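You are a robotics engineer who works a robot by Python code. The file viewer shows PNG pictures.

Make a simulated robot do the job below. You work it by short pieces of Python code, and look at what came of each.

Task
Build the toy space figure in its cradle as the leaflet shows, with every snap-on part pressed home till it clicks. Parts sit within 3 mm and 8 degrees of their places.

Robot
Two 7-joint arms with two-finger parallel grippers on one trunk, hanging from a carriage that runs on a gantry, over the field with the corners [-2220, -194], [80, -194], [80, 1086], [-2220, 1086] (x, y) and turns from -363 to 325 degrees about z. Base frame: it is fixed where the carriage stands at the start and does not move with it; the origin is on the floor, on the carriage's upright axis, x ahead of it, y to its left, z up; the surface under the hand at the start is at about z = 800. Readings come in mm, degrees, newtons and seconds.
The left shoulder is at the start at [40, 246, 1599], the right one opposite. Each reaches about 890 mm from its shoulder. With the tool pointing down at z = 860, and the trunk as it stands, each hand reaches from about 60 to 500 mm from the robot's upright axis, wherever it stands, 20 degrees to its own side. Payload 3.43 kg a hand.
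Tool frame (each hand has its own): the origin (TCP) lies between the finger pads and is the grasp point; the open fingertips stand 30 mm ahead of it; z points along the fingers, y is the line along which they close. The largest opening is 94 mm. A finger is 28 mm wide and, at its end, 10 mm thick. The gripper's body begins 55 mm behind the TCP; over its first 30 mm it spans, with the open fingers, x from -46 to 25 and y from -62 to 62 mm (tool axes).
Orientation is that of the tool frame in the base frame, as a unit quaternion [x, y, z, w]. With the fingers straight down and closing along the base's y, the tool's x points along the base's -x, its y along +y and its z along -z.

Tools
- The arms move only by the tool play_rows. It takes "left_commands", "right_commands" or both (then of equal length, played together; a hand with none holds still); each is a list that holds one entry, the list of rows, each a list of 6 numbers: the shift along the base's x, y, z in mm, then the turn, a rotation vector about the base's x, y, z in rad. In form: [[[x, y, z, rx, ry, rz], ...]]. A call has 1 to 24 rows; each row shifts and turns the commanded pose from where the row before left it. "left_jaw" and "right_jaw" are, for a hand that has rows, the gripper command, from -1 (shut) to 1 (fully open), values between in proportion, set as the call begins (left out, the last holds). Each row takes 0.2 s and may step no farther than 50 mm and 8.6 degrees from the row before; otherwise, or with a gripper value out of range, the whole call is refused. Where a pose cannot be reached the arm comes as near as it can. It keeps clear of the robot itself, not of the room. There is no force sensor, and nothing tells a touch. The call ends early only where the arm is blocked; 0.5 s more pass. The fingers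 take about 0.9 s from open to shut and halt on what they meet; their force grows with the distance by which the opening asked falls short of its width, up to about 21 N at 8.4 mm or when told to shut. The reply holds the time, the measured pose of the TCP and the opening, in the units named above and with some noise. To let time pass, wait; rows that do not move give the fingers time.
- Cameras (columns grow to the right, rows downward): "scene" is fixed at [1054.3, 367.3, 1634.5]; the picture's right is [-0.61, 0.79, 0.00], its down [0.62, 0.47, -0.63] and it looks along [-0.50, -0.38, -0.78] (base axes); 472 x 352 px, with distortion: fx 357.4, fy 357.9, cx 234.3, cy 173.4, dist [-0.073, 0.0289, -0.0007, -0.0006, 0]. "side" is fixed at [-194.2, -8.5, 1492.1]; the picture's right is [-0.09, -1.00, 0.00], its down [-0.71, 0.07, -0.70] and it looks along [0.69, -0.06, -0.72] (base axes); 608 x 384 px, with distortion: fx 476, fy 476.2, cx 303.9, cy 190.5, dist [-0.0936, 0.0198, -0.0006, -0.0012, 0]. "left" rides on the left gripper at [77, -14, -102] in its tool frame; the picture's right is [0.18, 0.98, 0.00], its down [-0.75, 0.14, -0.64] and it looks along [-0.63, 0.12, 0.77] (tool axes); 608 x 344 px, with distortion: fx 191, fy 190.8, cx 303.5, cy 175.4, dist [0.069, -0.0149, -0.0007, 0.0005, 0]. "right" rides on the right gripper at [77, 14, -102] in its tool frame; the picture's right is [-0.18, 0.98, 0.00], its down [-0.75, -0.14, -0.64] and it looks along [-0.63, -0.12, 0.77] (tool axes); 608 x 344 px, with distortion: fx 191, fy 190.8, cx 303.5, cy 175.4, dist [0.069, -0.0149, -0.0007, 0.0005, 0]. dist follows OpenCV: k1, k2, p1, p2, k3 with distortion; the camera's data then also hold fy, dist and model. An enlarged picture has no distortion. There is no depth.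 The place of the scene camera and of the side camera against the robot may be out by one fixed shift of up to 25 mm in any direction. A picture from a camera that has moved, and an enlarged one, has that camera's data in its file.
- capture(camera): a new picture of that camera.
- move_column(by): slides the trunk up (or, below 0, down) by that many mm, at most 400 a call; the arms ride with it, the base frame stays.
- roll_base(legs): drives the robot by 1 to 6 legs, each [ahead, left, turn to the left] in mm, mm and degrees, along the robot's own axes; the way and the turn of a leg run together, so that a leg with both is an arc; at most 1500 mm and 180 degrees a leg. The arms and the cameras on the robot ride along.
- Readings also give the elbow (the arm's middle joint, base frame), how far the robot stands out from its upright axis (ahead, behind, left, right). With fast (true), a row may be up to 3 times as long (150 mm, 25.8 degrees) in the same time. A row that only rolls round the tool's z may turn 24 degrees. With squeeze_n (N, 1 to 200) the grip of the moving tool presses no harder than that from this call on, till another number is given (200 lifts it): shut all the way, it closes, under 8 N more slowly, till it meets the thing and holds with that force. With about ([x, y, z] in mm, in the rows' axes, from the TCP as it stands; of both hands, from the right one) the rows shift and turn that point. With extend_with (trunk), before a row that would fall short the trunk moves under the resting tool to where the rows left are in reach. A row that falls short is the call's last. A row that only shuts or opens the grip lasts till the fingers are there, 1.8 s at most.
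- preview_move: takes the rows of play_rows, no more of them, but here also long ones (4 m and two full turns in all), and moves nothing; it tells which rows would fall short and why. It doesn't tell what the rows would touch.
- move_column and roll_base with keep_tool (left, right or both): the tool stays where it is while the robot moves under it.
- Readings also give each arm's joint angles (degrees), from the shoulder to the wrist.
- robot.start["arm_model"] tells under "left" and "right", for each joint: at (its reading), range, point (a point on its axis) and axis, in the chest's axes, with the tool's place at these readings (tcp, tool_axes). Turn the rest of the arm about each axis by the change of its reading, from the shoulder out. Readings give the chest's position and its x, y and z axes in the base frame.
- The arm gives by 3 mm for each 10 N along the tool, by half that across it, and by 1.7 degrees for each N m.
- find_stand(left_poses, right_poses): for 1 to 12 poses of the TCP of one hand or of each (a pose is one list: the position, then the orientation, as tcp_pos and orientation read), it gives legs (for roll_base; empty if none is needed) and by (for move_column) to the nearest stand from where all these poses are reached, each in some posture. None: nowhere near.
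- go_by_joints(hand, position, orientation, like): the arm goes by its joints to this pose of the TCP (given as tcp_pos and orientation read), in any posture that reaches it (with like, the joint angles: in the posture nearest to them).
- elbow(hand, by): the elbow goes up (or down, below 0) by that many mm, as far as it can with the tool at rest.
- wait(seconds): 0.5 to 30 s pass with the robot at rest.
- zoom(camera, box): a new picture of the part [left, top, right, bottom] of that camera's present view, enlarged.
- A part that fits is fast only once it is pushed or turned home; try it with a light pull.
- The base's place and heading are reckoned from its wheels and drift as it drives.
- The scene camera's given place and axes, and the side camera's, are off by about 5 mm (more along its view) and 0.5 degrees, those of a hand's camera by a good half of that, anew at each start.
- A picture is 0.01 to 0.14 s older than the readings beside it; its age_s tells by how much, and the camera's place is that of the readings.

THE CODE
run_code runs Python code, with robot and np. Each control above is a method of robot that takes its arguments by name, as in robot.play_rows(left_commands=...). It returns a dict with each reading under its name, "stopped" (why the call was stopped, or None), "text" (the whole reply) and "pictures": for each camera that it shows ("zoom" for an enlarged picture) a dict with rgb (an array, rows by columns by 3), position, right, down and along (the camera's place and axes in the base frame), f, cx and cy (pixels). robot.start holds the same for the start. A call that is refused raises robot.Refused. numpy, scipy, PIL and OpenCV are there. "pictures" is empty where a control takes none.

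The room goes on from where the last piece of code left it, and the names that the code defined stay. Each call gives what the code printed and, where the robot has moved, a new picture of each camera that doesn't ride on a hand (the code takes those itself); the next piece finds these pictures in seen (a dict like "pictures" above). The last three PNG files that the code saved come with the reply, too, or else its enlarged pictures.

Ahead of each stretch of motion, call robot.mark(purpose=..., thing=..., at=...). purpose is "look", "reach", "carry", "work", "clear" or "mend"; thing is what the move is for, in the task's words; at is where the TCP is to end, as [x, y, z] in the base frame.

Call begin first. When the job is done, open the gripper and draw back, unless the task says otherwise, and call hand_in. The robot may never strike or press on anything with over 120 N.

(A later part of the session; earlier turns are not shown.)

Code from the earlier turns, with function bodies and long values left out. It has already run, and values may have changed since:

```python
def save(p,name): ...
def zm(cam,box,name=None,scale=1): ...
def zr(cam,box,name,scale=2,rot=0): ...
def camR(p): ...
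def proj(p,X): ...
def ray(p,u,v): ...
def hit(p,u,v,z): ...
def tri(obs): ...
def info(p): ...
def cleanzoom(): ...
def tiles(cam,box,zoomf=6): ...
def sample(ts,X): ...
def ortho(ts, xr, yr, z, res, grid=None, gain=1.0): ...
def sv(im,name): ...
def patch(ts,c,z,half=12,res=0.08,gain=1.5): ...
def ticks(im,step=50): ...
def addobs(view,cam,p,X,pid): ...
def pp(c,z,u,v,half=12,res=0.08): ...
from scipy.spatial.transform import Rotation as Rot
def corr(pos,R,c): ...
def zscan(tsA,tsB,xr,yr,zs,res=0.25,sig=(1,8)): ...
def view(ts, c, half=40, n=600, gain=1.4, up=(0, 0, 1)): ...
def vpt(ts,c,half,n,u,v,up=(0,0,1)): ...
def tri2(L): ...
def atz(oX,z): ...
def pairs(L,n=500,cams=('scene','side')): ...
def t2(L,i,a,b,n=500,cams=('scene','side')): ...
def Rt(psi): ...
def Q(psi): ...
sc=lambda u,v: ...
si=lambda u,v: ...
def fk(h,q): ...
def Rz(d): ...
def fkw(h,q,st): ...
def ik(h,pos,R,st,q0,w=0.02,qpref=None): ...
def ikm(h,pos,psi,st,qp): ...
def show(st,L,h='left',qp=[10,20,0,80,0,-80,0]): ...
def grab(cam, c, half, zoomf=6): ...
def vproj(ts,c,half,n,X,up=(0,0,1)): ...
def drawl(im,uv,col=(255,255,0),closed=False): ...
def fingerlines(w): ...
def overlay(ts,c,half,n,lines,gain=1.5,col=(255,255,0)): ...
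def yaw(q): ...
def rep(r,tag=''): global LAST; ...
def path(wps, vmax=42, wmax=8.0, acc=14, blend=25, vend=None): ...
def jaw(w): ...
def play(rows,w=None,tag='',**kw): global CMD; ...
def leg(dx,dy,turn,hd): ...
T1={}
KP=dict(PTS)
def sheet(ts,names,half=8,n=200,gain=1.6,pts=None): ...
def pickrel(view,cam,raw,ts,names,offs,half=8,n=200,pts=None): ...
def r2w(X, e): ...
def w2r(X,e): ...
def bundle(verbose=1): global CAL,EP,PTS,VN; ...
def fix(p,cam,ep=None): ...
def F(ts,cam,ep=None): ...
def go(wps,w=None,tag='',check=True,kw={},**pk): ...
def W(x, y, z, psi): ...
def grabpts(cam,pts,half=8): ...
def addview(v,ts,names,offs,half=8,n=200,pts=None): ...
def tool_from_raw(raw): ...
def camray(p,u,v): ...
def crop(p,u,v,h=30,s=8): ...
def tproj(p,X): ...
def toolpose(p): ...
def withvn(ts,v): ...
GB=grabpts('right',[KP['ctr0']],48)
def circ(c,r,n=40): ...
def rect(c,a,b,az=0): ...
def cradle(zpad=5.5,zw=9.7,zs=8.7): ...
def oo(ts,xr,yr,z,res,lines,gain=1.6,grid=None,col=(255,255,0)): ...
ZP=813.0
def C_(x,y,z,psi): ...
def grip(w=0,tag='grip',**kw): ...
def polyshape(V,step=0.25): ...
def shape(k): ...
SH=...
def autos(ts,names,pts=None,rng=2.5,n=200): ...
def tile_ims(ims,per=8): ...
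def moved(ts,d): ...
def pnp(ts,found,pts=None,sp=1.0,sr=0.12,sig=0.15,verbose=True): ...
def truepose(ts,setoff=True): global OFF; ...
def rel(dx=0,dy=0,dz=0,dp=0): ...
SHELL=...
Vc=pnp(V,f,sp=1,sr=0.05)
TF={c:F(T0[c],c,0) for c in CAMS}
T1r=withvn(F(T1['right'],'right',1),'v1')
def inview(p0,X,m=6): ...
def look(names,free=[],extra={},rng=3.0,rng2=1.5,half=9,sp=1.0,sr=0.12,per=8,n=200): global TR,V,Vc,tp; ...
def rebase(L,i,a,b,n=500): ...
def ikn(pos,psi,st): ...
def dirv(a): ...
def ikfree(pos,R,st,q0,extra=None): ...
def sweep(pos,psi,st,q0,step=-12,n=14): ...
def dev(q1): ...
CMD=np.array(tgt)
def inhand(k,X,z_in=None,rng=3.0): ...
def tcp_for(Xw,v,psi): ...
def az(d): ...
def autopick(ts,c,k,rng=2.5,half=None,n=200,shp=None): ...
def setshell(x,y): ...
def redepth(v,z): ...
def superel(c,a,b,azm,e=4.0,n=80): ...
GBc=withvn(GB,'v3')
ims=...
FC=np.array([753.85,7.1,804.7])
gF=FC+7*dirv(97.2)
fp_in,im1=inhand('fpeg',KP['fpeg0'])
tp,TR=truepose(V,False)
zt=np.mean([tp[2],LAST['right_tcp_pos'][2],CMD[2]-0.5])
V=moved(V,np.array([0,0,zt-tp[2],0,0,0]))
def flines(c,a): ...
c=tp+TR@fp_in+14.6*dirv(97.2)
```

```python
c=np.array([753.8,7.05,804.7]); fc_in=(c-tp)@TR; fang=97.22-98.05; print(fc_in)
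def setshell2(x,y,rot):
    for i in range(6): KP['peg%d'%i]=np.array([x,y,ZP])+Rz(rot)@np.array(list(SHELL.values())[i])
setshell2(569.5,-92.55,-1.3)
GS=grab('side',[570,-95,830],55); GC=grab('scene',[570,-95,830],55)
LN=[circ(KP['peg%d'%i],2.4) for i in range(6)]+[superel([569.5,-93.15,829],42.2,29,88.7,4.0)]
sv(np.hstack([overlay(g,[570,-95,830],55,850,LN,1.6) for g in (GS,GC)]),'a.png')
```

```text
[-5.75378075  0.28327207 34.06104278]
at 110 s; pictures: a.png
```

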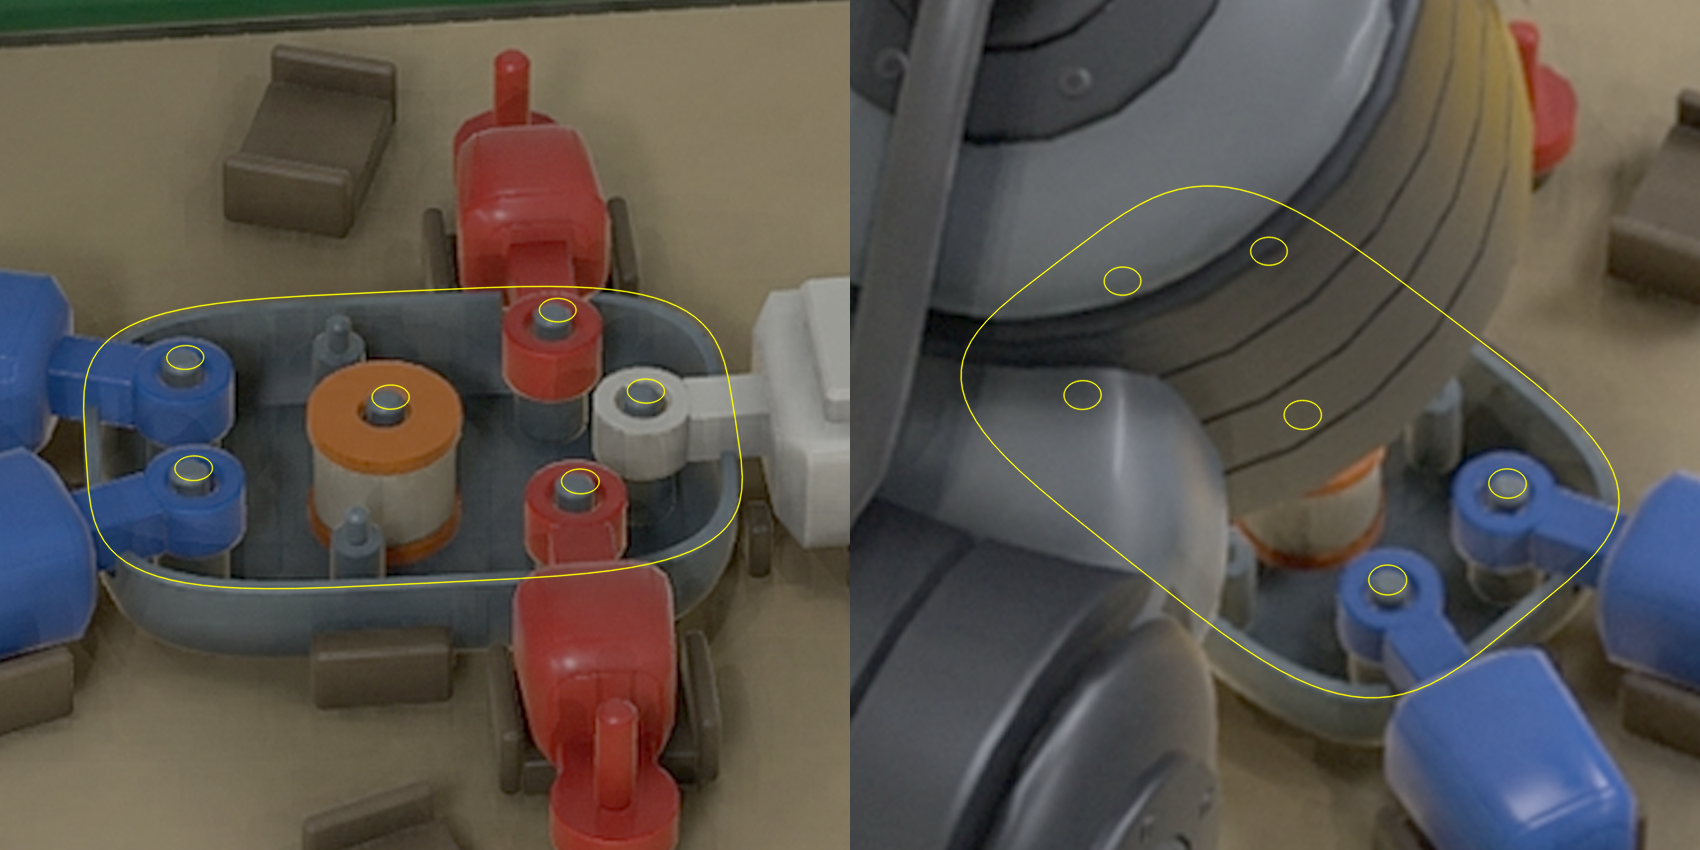

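```python
BS=np.array([569.45,-92.25,829.0]); BA=88.7
psi=BA+fang; T=tcp_for([BS[0],BS[1],839.5],fc_in,psi); print(psi,T)
OFF=np.array([0.3,0.0,0.6,0.0])
robot.mark(purpose="carry",thing="front shell",at=[float(T[0]),float(T[1]),863])
r=go([rel(0,0,48),C_(T[0],T[1],886,psi),C_(*T,psi)],tag='carry')
f1,f2=look(['screw1','screw3'],[],dict(fpeg=fp_in),rng2=1.0)
def shellviews(name='b.png',big='c.png'):
    global GS,GC,Vw
    c=tp+TR@fc_in; a=az(TR[:,0])-fang; print('front origin',c.round(2),'az %.2f'%a,'err',(c-BS).round(2),round(a-BA,2))
    LN=[superel(c-0.6*dirv(a),42.2,29,a),superel(BS-0.6*dirv(BA),42.2,29,BA)]
    GS=grab('side',[570,-93,832],52); GC=grab('scene',[570,-93,832],52)
    sv(np.hstack([overlay(g,[570,-93,832],52,850,LN,1.7) for g in (GS,GC)]),name)
    d=np.r_[Vc[0]['position']-V[0]['position'],Rot.from_matrix(camR(Vc[0]).T@camR(V[0])).as_rotvec()]
    Vw=moved(grabpts('right',[np.array([570,-55,830.])],34),d)
    sv(oo(Vw,[535,605],[-85,-30],829,0.08,LN,1.8),big)
shellviews()
```

```text
87.87 [569.38077414 -86.48966635 873.56104278]
carry t 111.7 stop None tcp [567.9, -86.9, 875.3] psi 88.06 tilt [0.09 0.24] w 57.3 | cmd [569.68 -86.49 874.16  87.87] 
    q [-12.4, -9.3, 39.0, 94.4, -4.7, -78.8, 101.9] elb [220.6, -125.4, 1164.4] chest [77.2, 29.8, 1499.6] hd 45.3 L [358.1, 399.6, 967.6]
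true tcp [567.59 -87.73 874.07] psi 88.15 tilt [0.06 0.16] OFF [ 2.09  1.24  0.09 -0.28]
pnp shift [-0.69  2.33  0.61] turn [ 0.04 -0.16 -0.36] res {'screw1': 0.1, 'screw3': 0.13}
true tcp [566.71 -85.21 874.57] psi 87.79 tilt [0.22 0.19] OFF [ 2.97 -1.28 -0.41  0.08]
fpeg world [ 566.64 -105.49  861.45] in hand [-20.31   0.67  13.06]
front origin [566.9  -90.86 840.49] az 88.62 err [-2.55  1.39 11.49] -0.08
at 112 s; pictures: scene, side, a.png, b.png, c.png
```

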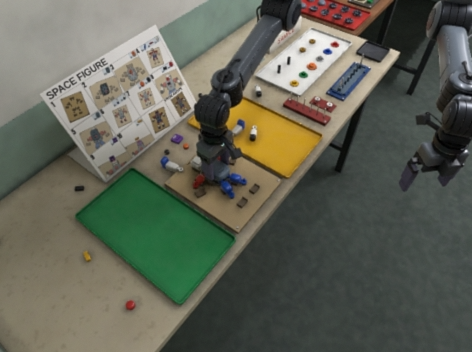

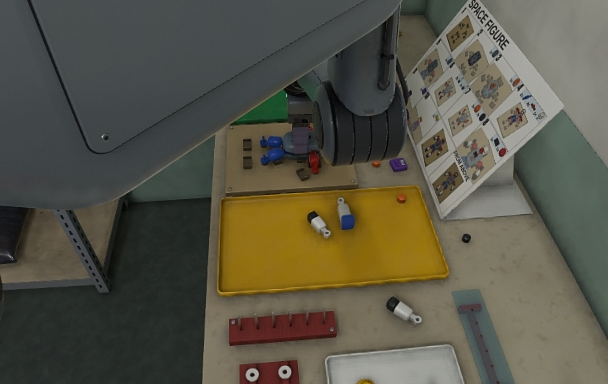

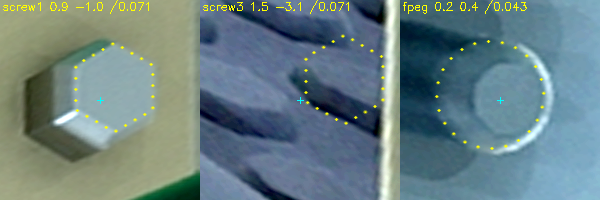

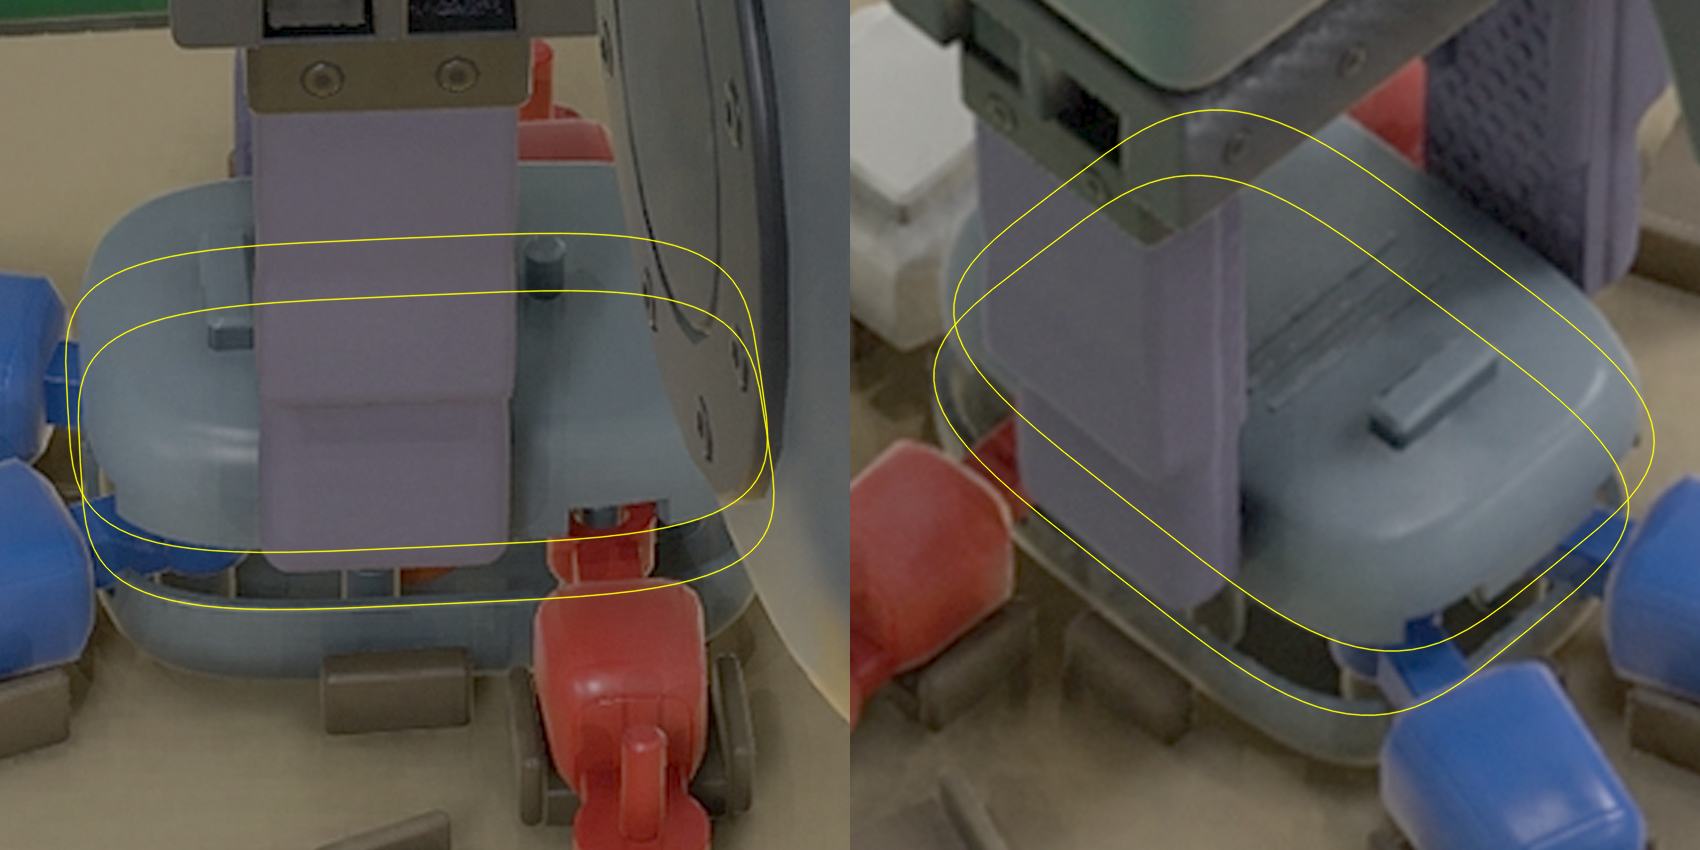

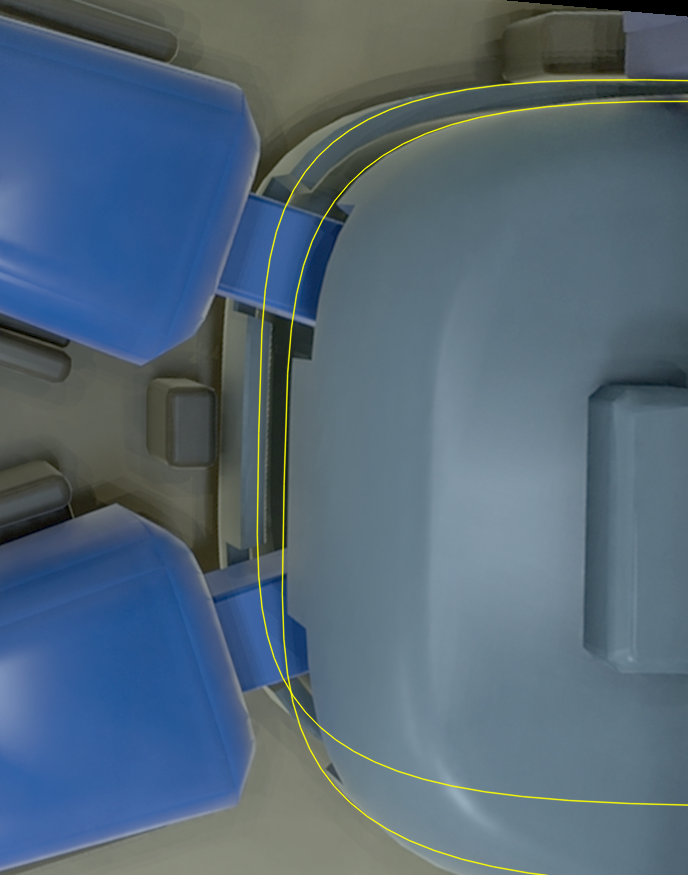

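```python
r=go([rel(1.8,0.0,-2.0)],tag='align',acc=3)
SH['hstop']=('r',4.2,3.1); 
f1,f2=look(['screw1','hstop0'],[],dict(fpeg=fp_in),rng2=1.0,rng=2.2,n=260)
shellviews()
```

```text
align t 112.5 stop None tcp [570.9, -87.0, 873.1] psi 88.06 tilt [0.01 0.32] w 57.3 | cmd [571.48 -86.49 872.16  87.87] 
    q [-12.3, -8.2, 39.1, 93.3, -9.1, -78.5, 106.2] elb [225.5, -130.2, 1166.0] chest [77.2, 29.7, 1500.1] hd 45.3 L [358.0, 399.4, 967.4]
true tcp [569.44 -87.52 872.7 ] psi 88.28 tilt [-0.01  0.3 ] OFF [ 2.04  1.03 -0.53 -0.41]
pnp shift [ 1.64 -0.51 -1.24] turn [-0.02 -0.05 -0.39] res {'screw1': 0.11, 'hstop0': 0.15}
true tcp [570.65 -87.93 871.46] psi 87.88 tilt [0.05 0.28] OFF [ 0.83  1.44  0.7  -0.01]
fpeg world [ 570.52 -108.17  858.3 ] in hand [-20.3    0.61  13.06]
front origin [570.75 -93.53 837.37] az 88.71 err [ 1.3  -1.28  8.37] 0.01
at 112 s; pictures: scene, side, a.png, b.png, c.png
```

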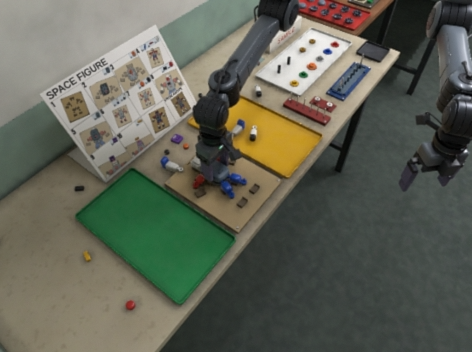

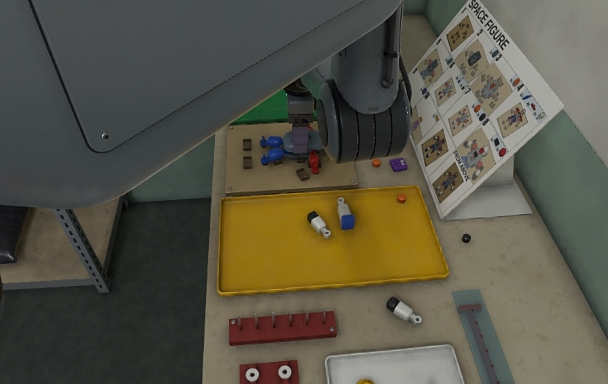

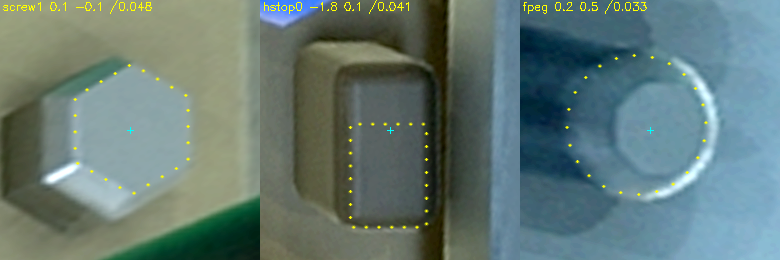

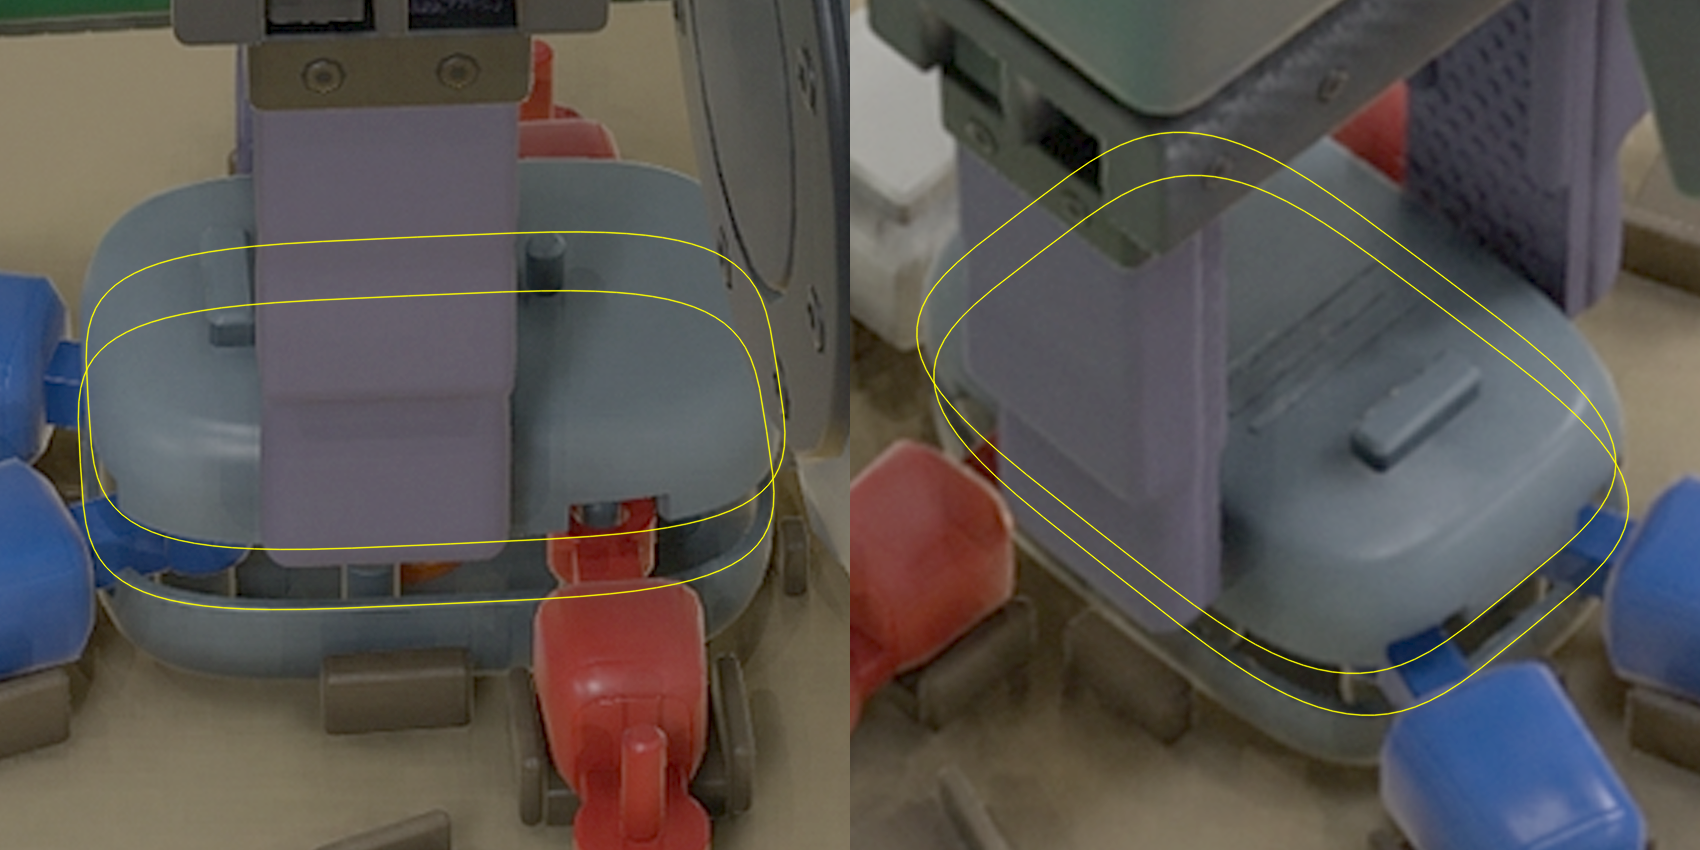

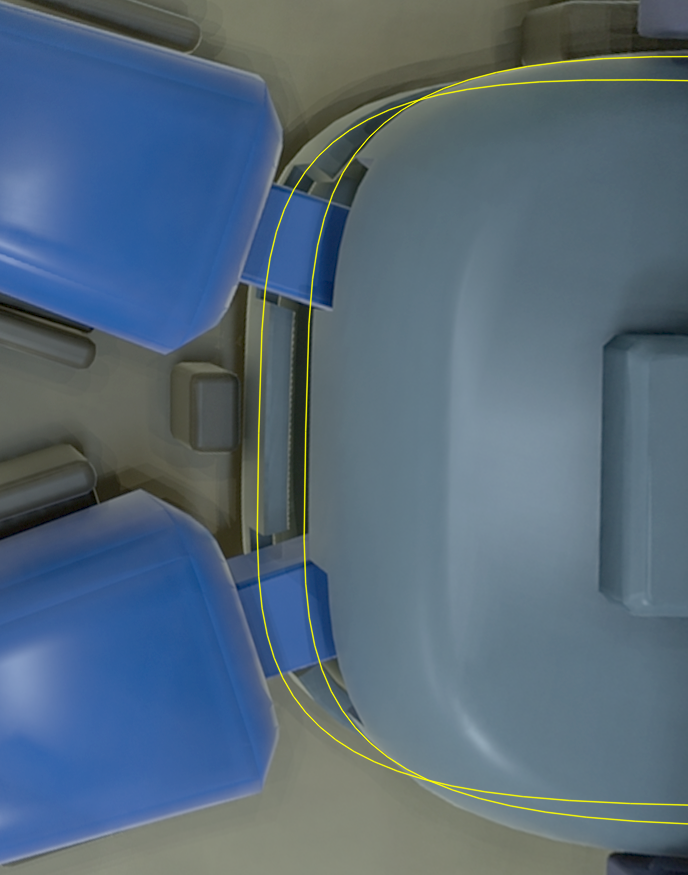

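```python
SH['hstop']=('r',6.4,3.9)
robot.mark(purpose="work",thing="front shell",at=[569.5,-86.5,863])
r=go([rel(0,0.3,-2),rel(0,0.3,-10.5)],tag='lower',acc=2,vmax=3)
f1,f2=look(['screw1','hstop0'],[],dict(fpeg=fp_in),rng2=1.0,rng=2.2,n=260)
def seam(name='b.png'):
    GS=grab('side',[570,-93,832],52); GC=grab('scene',[570,-93,832],52)
    sv(np.hstack([view(g,[570,-93,832],52,800,1.8) for g in (GS,GC)]),name)
seam()
```

```text
lower t 113.7 stop None tcp [572.0, -86.2, 863.7] psi 88.06 tilt [0.   0.16] w 57.3 | cmd [571.48 -86.19 861.66  87.87] 
    q [-12.1, -7.6, 38.6, 91.4, -8.4, -77.1, 106.2] elb [231.3, -131.2, 1162.8] chest [77.7, 31.0, 1499.8] hd 45.3 L [358.1, 399.4, 967.5]
true tcp [571.45 -87.29 865.09] psi 88.14 tilt [0.05 0.07] OFF [ 0.03  1.1  -3.43 -0.27]
pnp shift [-0.57  0.09 -0.41] turn [ 0.03  0.03 -0.  ] res {'screw1': 0.01, 'hstop0': 0.01}
true tcp [570.82 -87.15 864.66] psi 88.13 tilt [0.01 0.1 ] OFF [ 0.66  0.96 -3.   -0.26]
fpeg world [ 570.61 -107.8   851.57] in hand [-20.67   0.46  13.06]
at 114 s; pictures: scene, side, a.png, b.png
```

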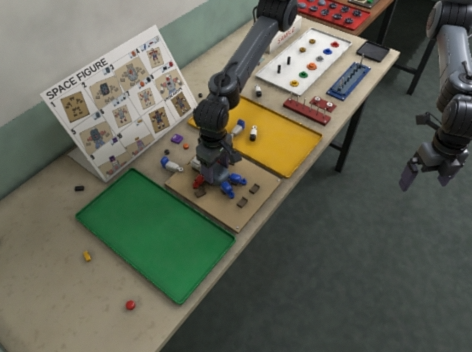

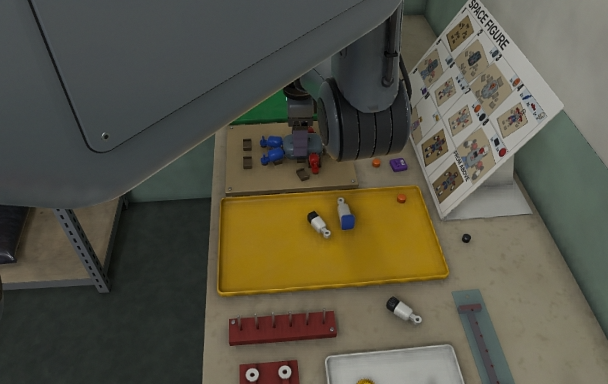

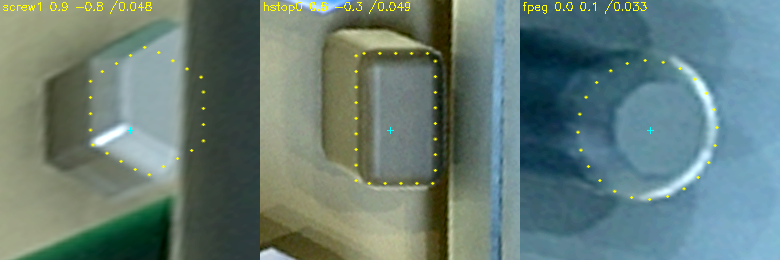

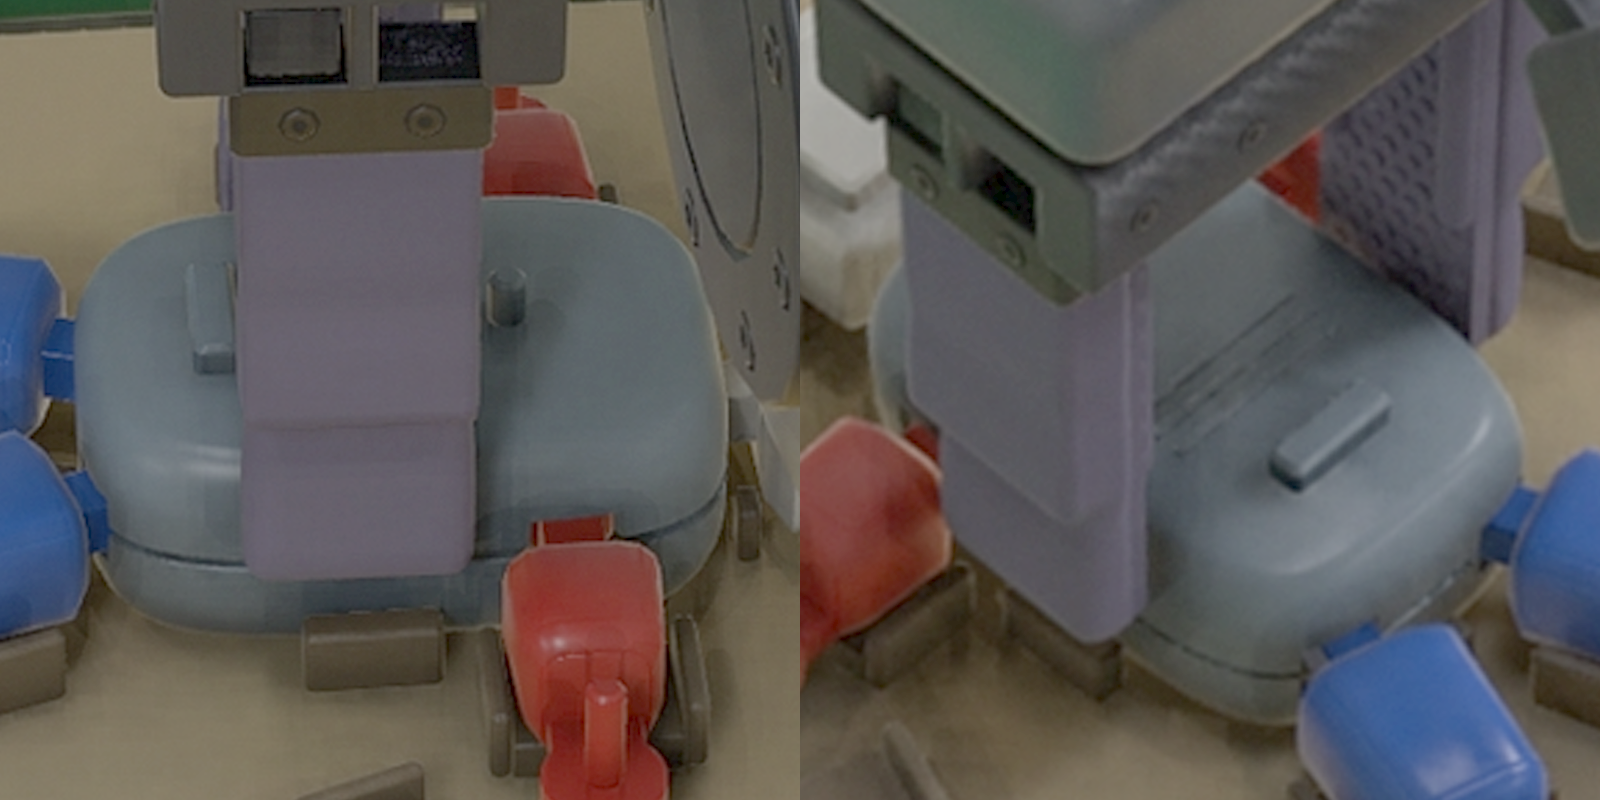

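```python
r=play([[0,0,-2,0,0,0]]*3,tag='press')
f1,f2=look(['hstop0'],[],dict(fpeg=fp_in),rng2=1.5,rng=2.2,n=260)
seam()
```

```text
press t 114.5 stop None tcp [571.9, -85.8, 861.7] psi 88.22 tilt [-0.24 -0.08] w 57.7 | cmd [571.48 -86.19 855.66  87.87] 
    q [-11.9, -7.4, 38.5, 91.0, -8.3, -77.2, 106.0] elb [229.5, -130.0, 1165.3] chest [77.7, 30.9, 1499.9] hd 45.3 L [357.2, 398.2, 966.9]
true tcp [570.12 -86.91 863.  ] psi 88.36 tilt [-0.26 -0.02] OFF [ 1.36  0.72 -7.34 -0.49]
pnp shift [ 0.38 -0.2   0.  ] turn [-0.01 -0.01  0.  ] res {'hstop0': 0.01}
true tcp [570.53 -87.12 863.01] psi 88.37 tilt [-0.24 -0.03] OFF [ 0.96  0.93 -7.35 -0.5 ]
fpeg world [ 570.18 -107.83  849.96] in hand [-20.7    0.3   13.06]
at 115 s; pictures: scene, side, a.png, b.png
```

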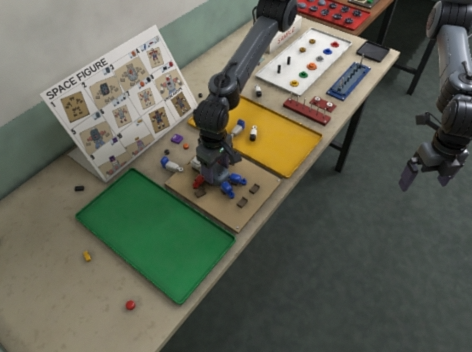

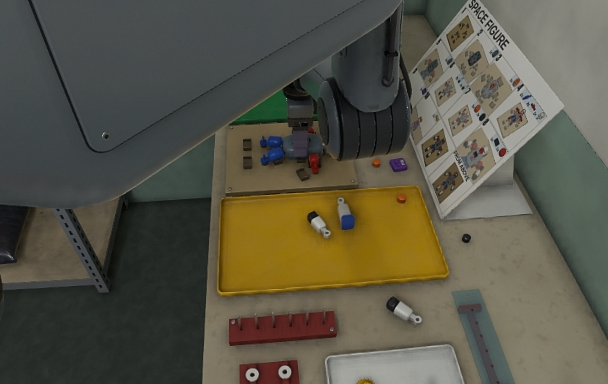

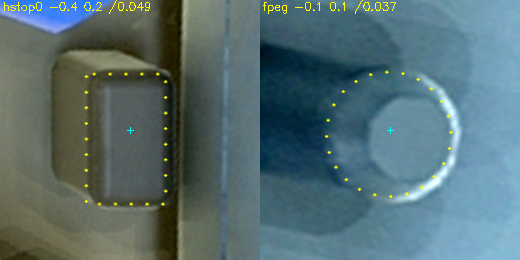

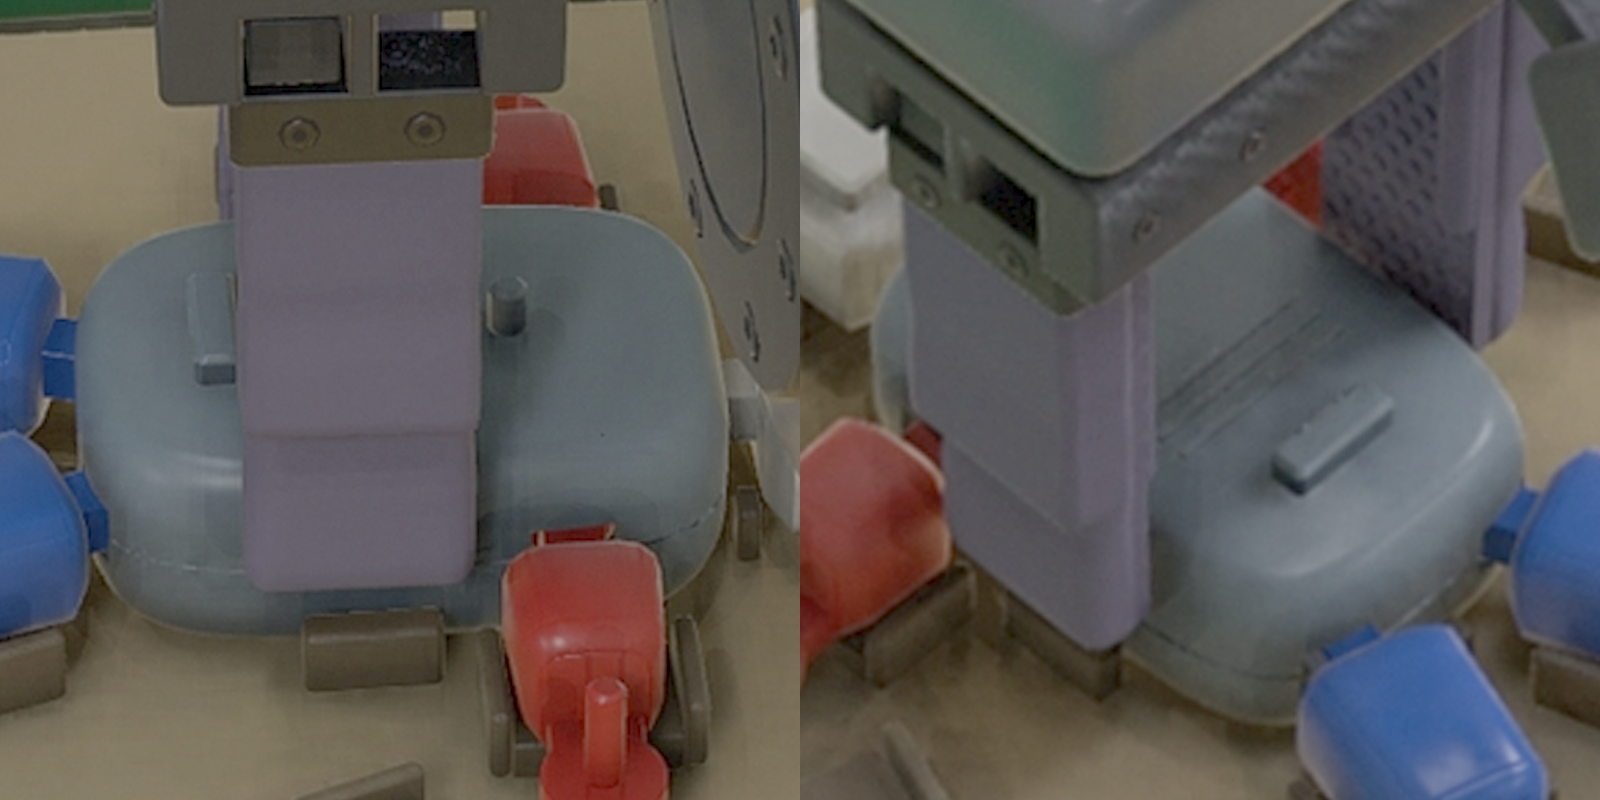

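```python
r=play([[-0.3,0,3.5,0,0,0],[-0.3,0,3.5,0,0,0],[0,0,1.6,0,0,0],[0,0,1.2,0,0,0]],tag='pull')
seam()
V=grabpts('right',[KP['hstop0']],8); truepose(V,False)
```

```text
pull t 115.5 stop None tcp [569.9, -85.9, 866.2] psi 88.06 tilt [0.08 0.08] w 57.3 | cmd [570.88 -86.19 865.46  87.87] 
    q [-12.2, -7.9, 38.8, 91.9, -8.3, -77.3, 105.8] elb [230.3, -133.5, 1162.2] chest [77.8, 31.0, 1499.6] hd 45.3 L [357.2, 399.5, 967.3]
true tcp [570.12 -87.02 865.16] psi 88.09 tilt [-0.05  0.27] OFF [ 0.76  0.83  0.3  -0.22]
at 116 s; pictures: scene, side, b.png
```

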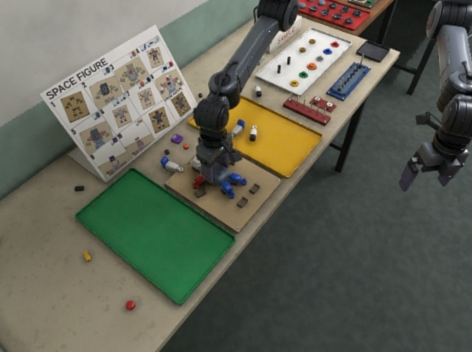

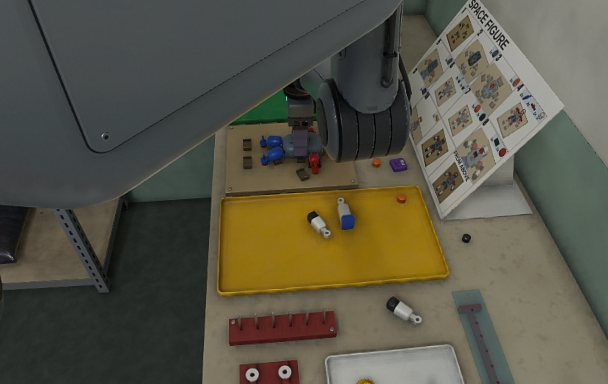

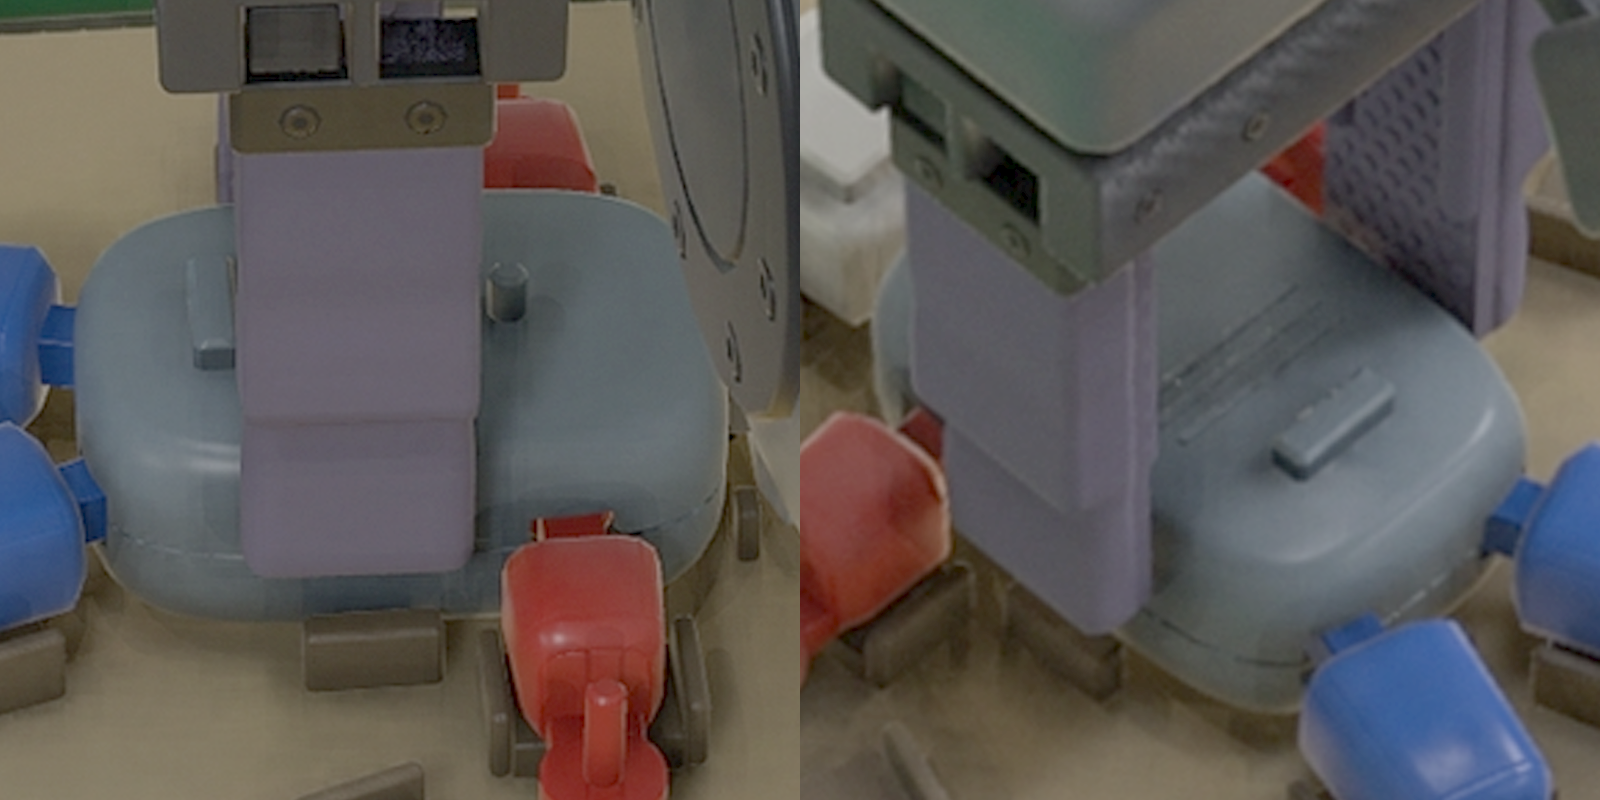

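```python
r=play([[0,0,-1.5,0,0,np.radians(0.6)],[0,0,-1.4,0,0,np.radians(0.5)]],tag='set down')
o=lambda t,c,z,h=42: ortho(t,[c[0]-h,c[0]+h],[c[1]-h,c[1]+h],z,0.14,10,1.1)[:600,:600]
sv(np.vstack([np.hstack([o(TF[k],(385,-155),824),o(TF[k],(613,-217),824)]) for k in ('scene','side')]),'a.png')
sv(np.vstack([np.hstack([o(TF[k],(358,-104),823),o(TF[k],(170,-222),819)]) for k in ('scene','side')]),'b.png')
```

```text
set down t 116.1 stop None tcp [570.2, -85.6, 862.5] psi 88.87 tilt [0.   0.16] w 57.3 | cmd [570.88 -86.19 862.56  88.97] 
    q [-12.1, -7.6, 38.7, 91.3, -8.5, -77.0, 105.5] elb [228.6, -126.2, 1163.4] chest [77.7, 31.0, 1499.8] hd 45.3 L [357.1, 399.5, 967.2]
at 116 s; pictures: scene, side, a.png, b.png
```

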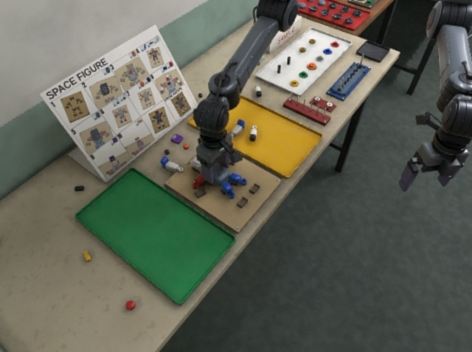

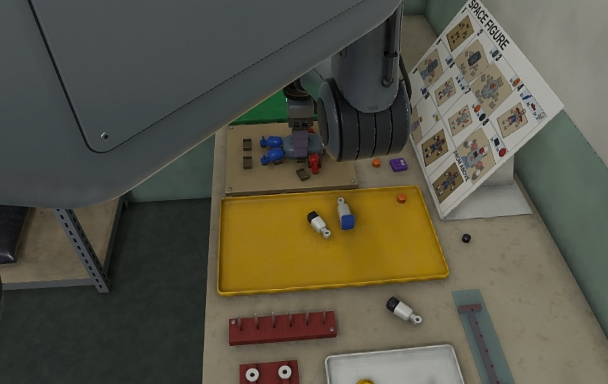

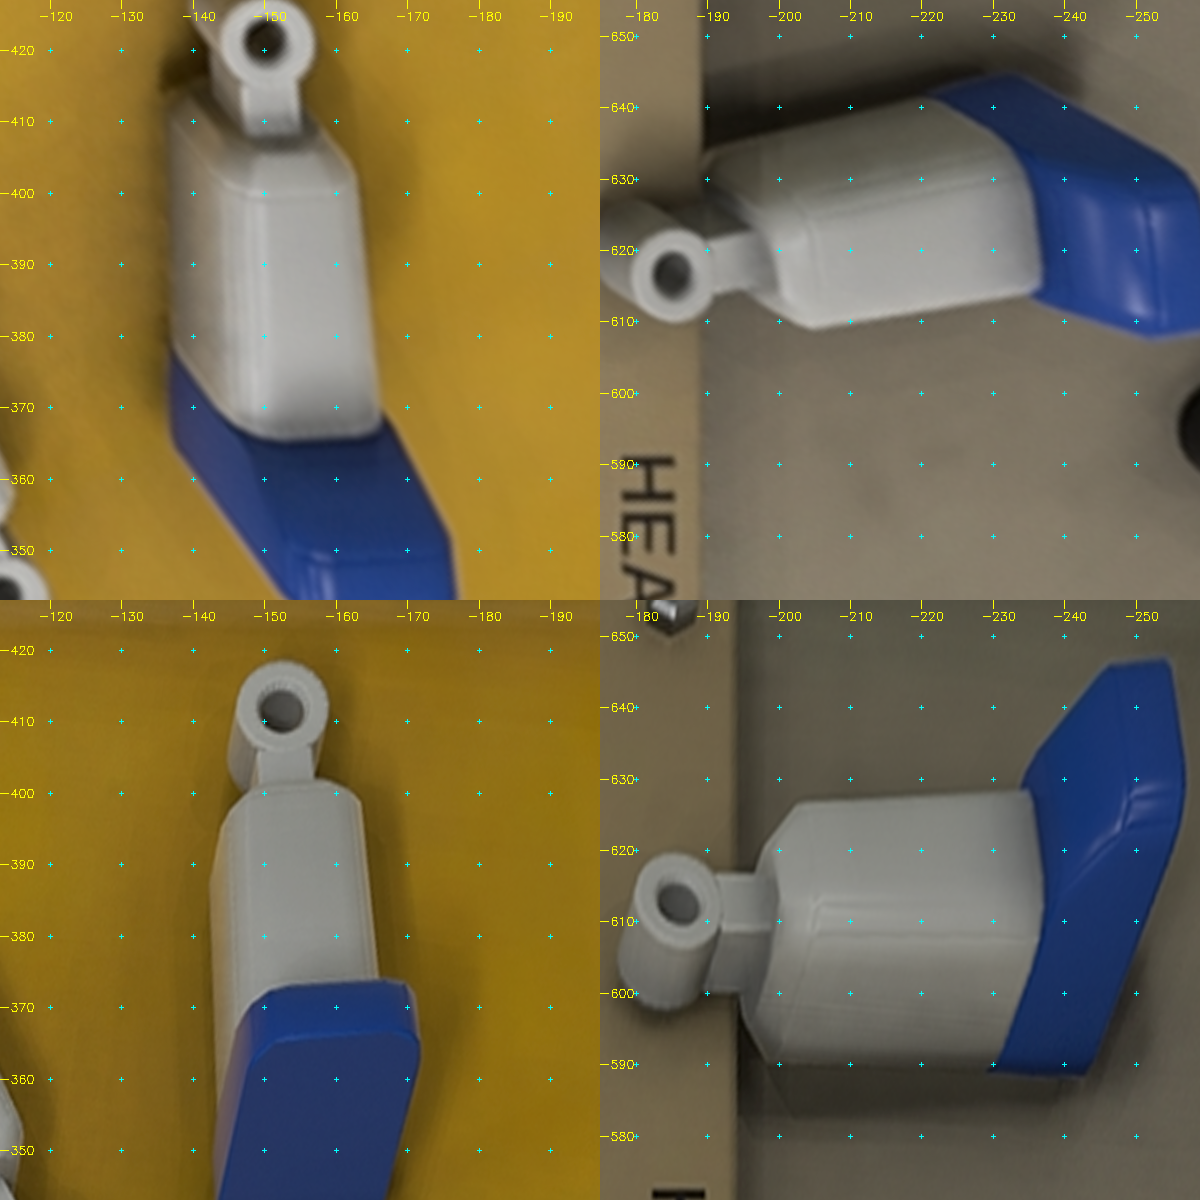

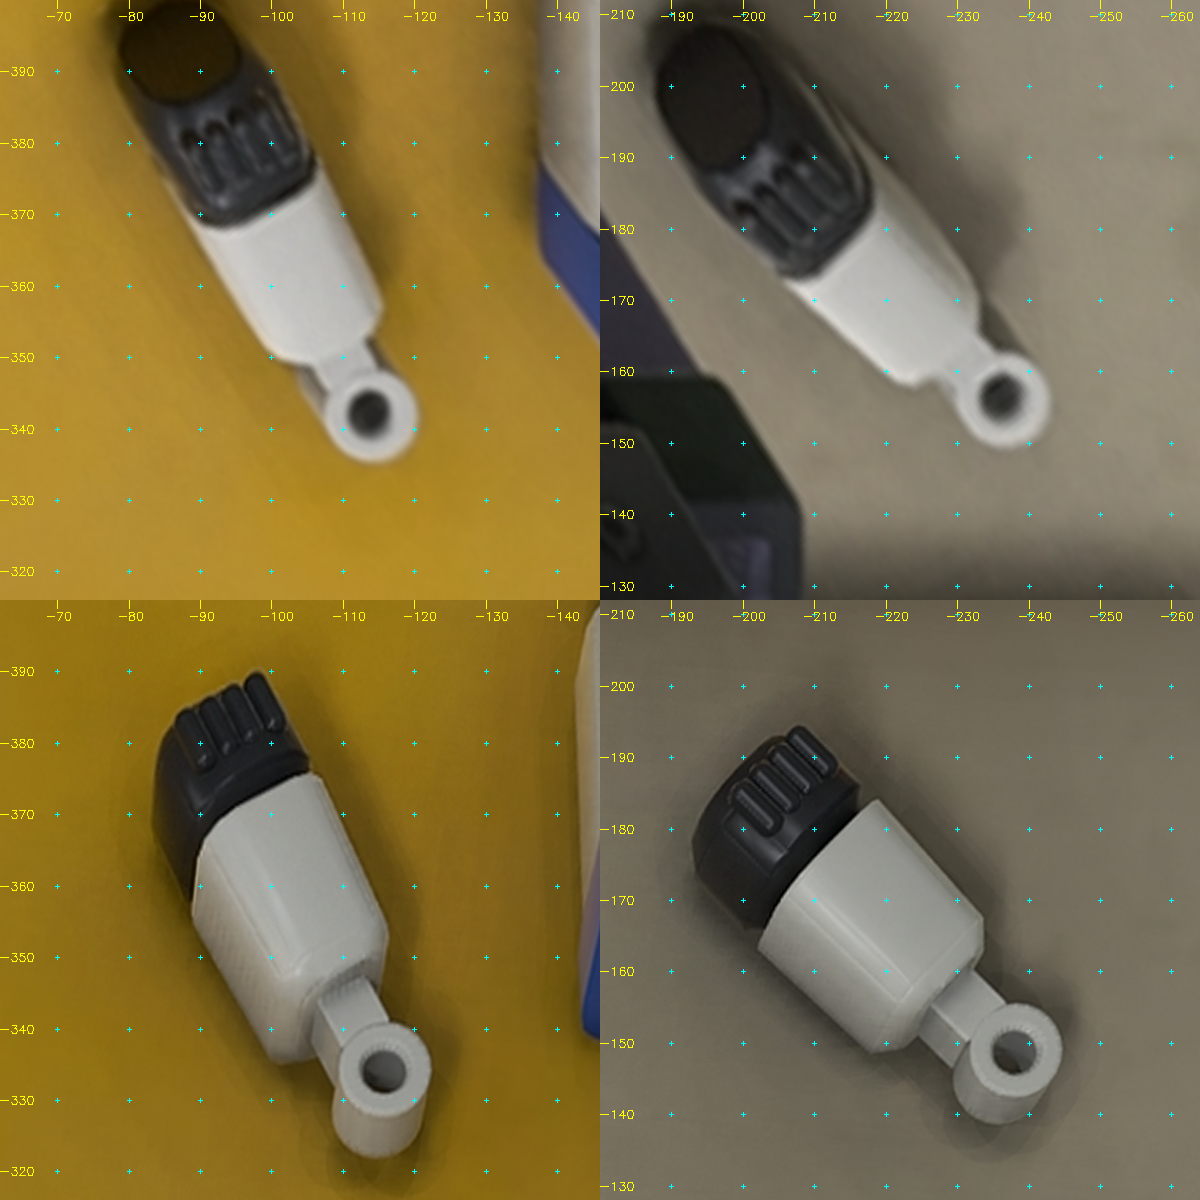

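```python
def tri_auto(k,X,gs,rng=2.5,it=2):
    X=np.array(X,float)
    for _ in range(it):
        L=[(g[0]['position'],autopick(g,X,k,rng)[0]) for g in gs]; X,e=tri2(L)
    return X,e
for k,X in dict(sB=[615.3,-185.8,822.6],fA=[338.3,-115.8,818.7],fB=[152,-239,814.8]).items():
    KP[k+'ring0'],e=tri_auto('ring',X,(TF['scene'],TF['side'])); SH[k+'ring']=SH['ring']; print(k,KP[k+'ring0'],e)
PIT=0.0
def Rtp(psi,pit): return Rt(psi)@Rot.from_euler('y',pit,degrees=True).as_matrix()
print(Rtp(97.7,6.1)[:,0])
def gop(wps,pit,w=None,tag='',upto=0.8,frm=0.15,**pk):
    # like go, but the pitch about the closing axis changes to pit on the way
    global CMD,PIT
    rows=np.array(path(wps,**pk)); n=len(rows); ps=CMD[3]+np.degrees(np.concatenate([[0],np.cumsum(rows[:,5])]))
    s=np.concatenate([[0],np.cumsum(np.linalg.norm(rows[:,:3],axis=1))]); s=np.clip((s/s[-1]-frm)/(upto-frm),0,1); pt=PIT+(pit-PIT)*s
    Rs=[Rtp(a,b) for a,b in zip(ps,pt)]; end=np.r_[CMD[:3]+rows[:,:3].sum(0),ps[-1]]
    for i in range(n): rows[i,3:]=Rot.from_matrix(Rs[i+1]@Rs[i].T).as_rotvec()
    rows=rows.tolist()
    t=robot.preview_move(right_commands=[rows[:24]])['text']; assert 'every row is in reach' in t,t
    r=play(rows,w,tag); CMD=end; PIT=pit; return r
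robot.mark(purpose="clear",thing="front shell",at=[570,-86,890])
r=grip(68,'open')
Rg=Rtp(97.7,6.1); gS=KP['sBring0']-Rg@[34,0,26.0]; print(gS)
OFF=np.array([0.3,0.0,0.4,0.0])
robot.mark(purpose="reach",thing="shin",at=[float(v) for v in gS])
r=go([rel(0,0,30)],tag='up',vend=20)
h=gS-Rg@[0,0,30]
r=gop([C_(h[0],h[1],893,97.7),C_(*h,97.7)],6.1,w=38,tag='to sB')
f1,f2=look(['sBring0','screw1'],half=12,sr=0.1,rng=3)
save(zm('right',[200,20,400,200]),'b.png')
```

```text
sB [ 615.48 -186.79  822.28] [0.09, 0.09]
fA [ 338.07 -116.44  818.62] [0.01, 0.01]
fB [ 151.39 -239.57  814.73] [0.03, 0.03]
[-0.13322755  0.9853722   0.10626407]
open t 117.0 stop None tcp [570.4, -85.6, 862.6] psi 88.87 tilt [0.   0.32] w 68.3 | cmd [570.88 -86.19 862.56  88.97] 
    q [-12.1, -7.6, 38.7, 91.3, -8.6, -77.1, 105.4] elb [228.6, -126.2, 1163.4] chest [77.8, 31.0, 1499.7] hd 45.3 L [357.1, 399.5, 967.1]
[ 620.37992249 -223.03060836  844.51980812]
up t 118.1 stop None tcp [571.8, -86.1, 892.6] psi 88.87 tilt [0.   0.32] w 68.3 | cmd [570.88 -86.19 892.56  88.97] 
    q [-12.5, -9.1, 39.7, 97.2, -8.9, -81.8, 104.6] elb [220.9, -127.4, 1164.4] chest [77.8, 31.0, 1499.7] hd 45.3 L [357.1, 399.5, 967.1]
to sB t 119.8 stop None tcp [622.1, -225.6, 874.9] psi 97.55 tilt [-0.81  6.19] w 38.4 | cmd [ 621.11 -226.19  874.75   97.7 ] 
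    q [1.2, -1.7, 73.1, 80.4, -24.5, -82.0, 78.8] elb [304.5, -118.8, 1160.6] chest [77.7, 31.1, 1499.7] hd 45.3 L [357.0, 399.5, 967.1]
true tcp [ 620.93 -227.75  875.17] psi 97.59 tilt [-0.83  5.98] OFF [ 0.18  1.56 -0.42  0.11]
pnp shift [ 0.29  0.55 -0.92] turn [0.02 0.   0.04] res {'sBring0': 0.1, 'screw1': 0.11}
true tcp [ 621.26 -227.16  874.22] psi 97.63 tilt [-0.84  6.01] OFF [-0.15  0.97  0.53  0.07]
at 120 s; pictures: scene, side, a.png, b.png
```

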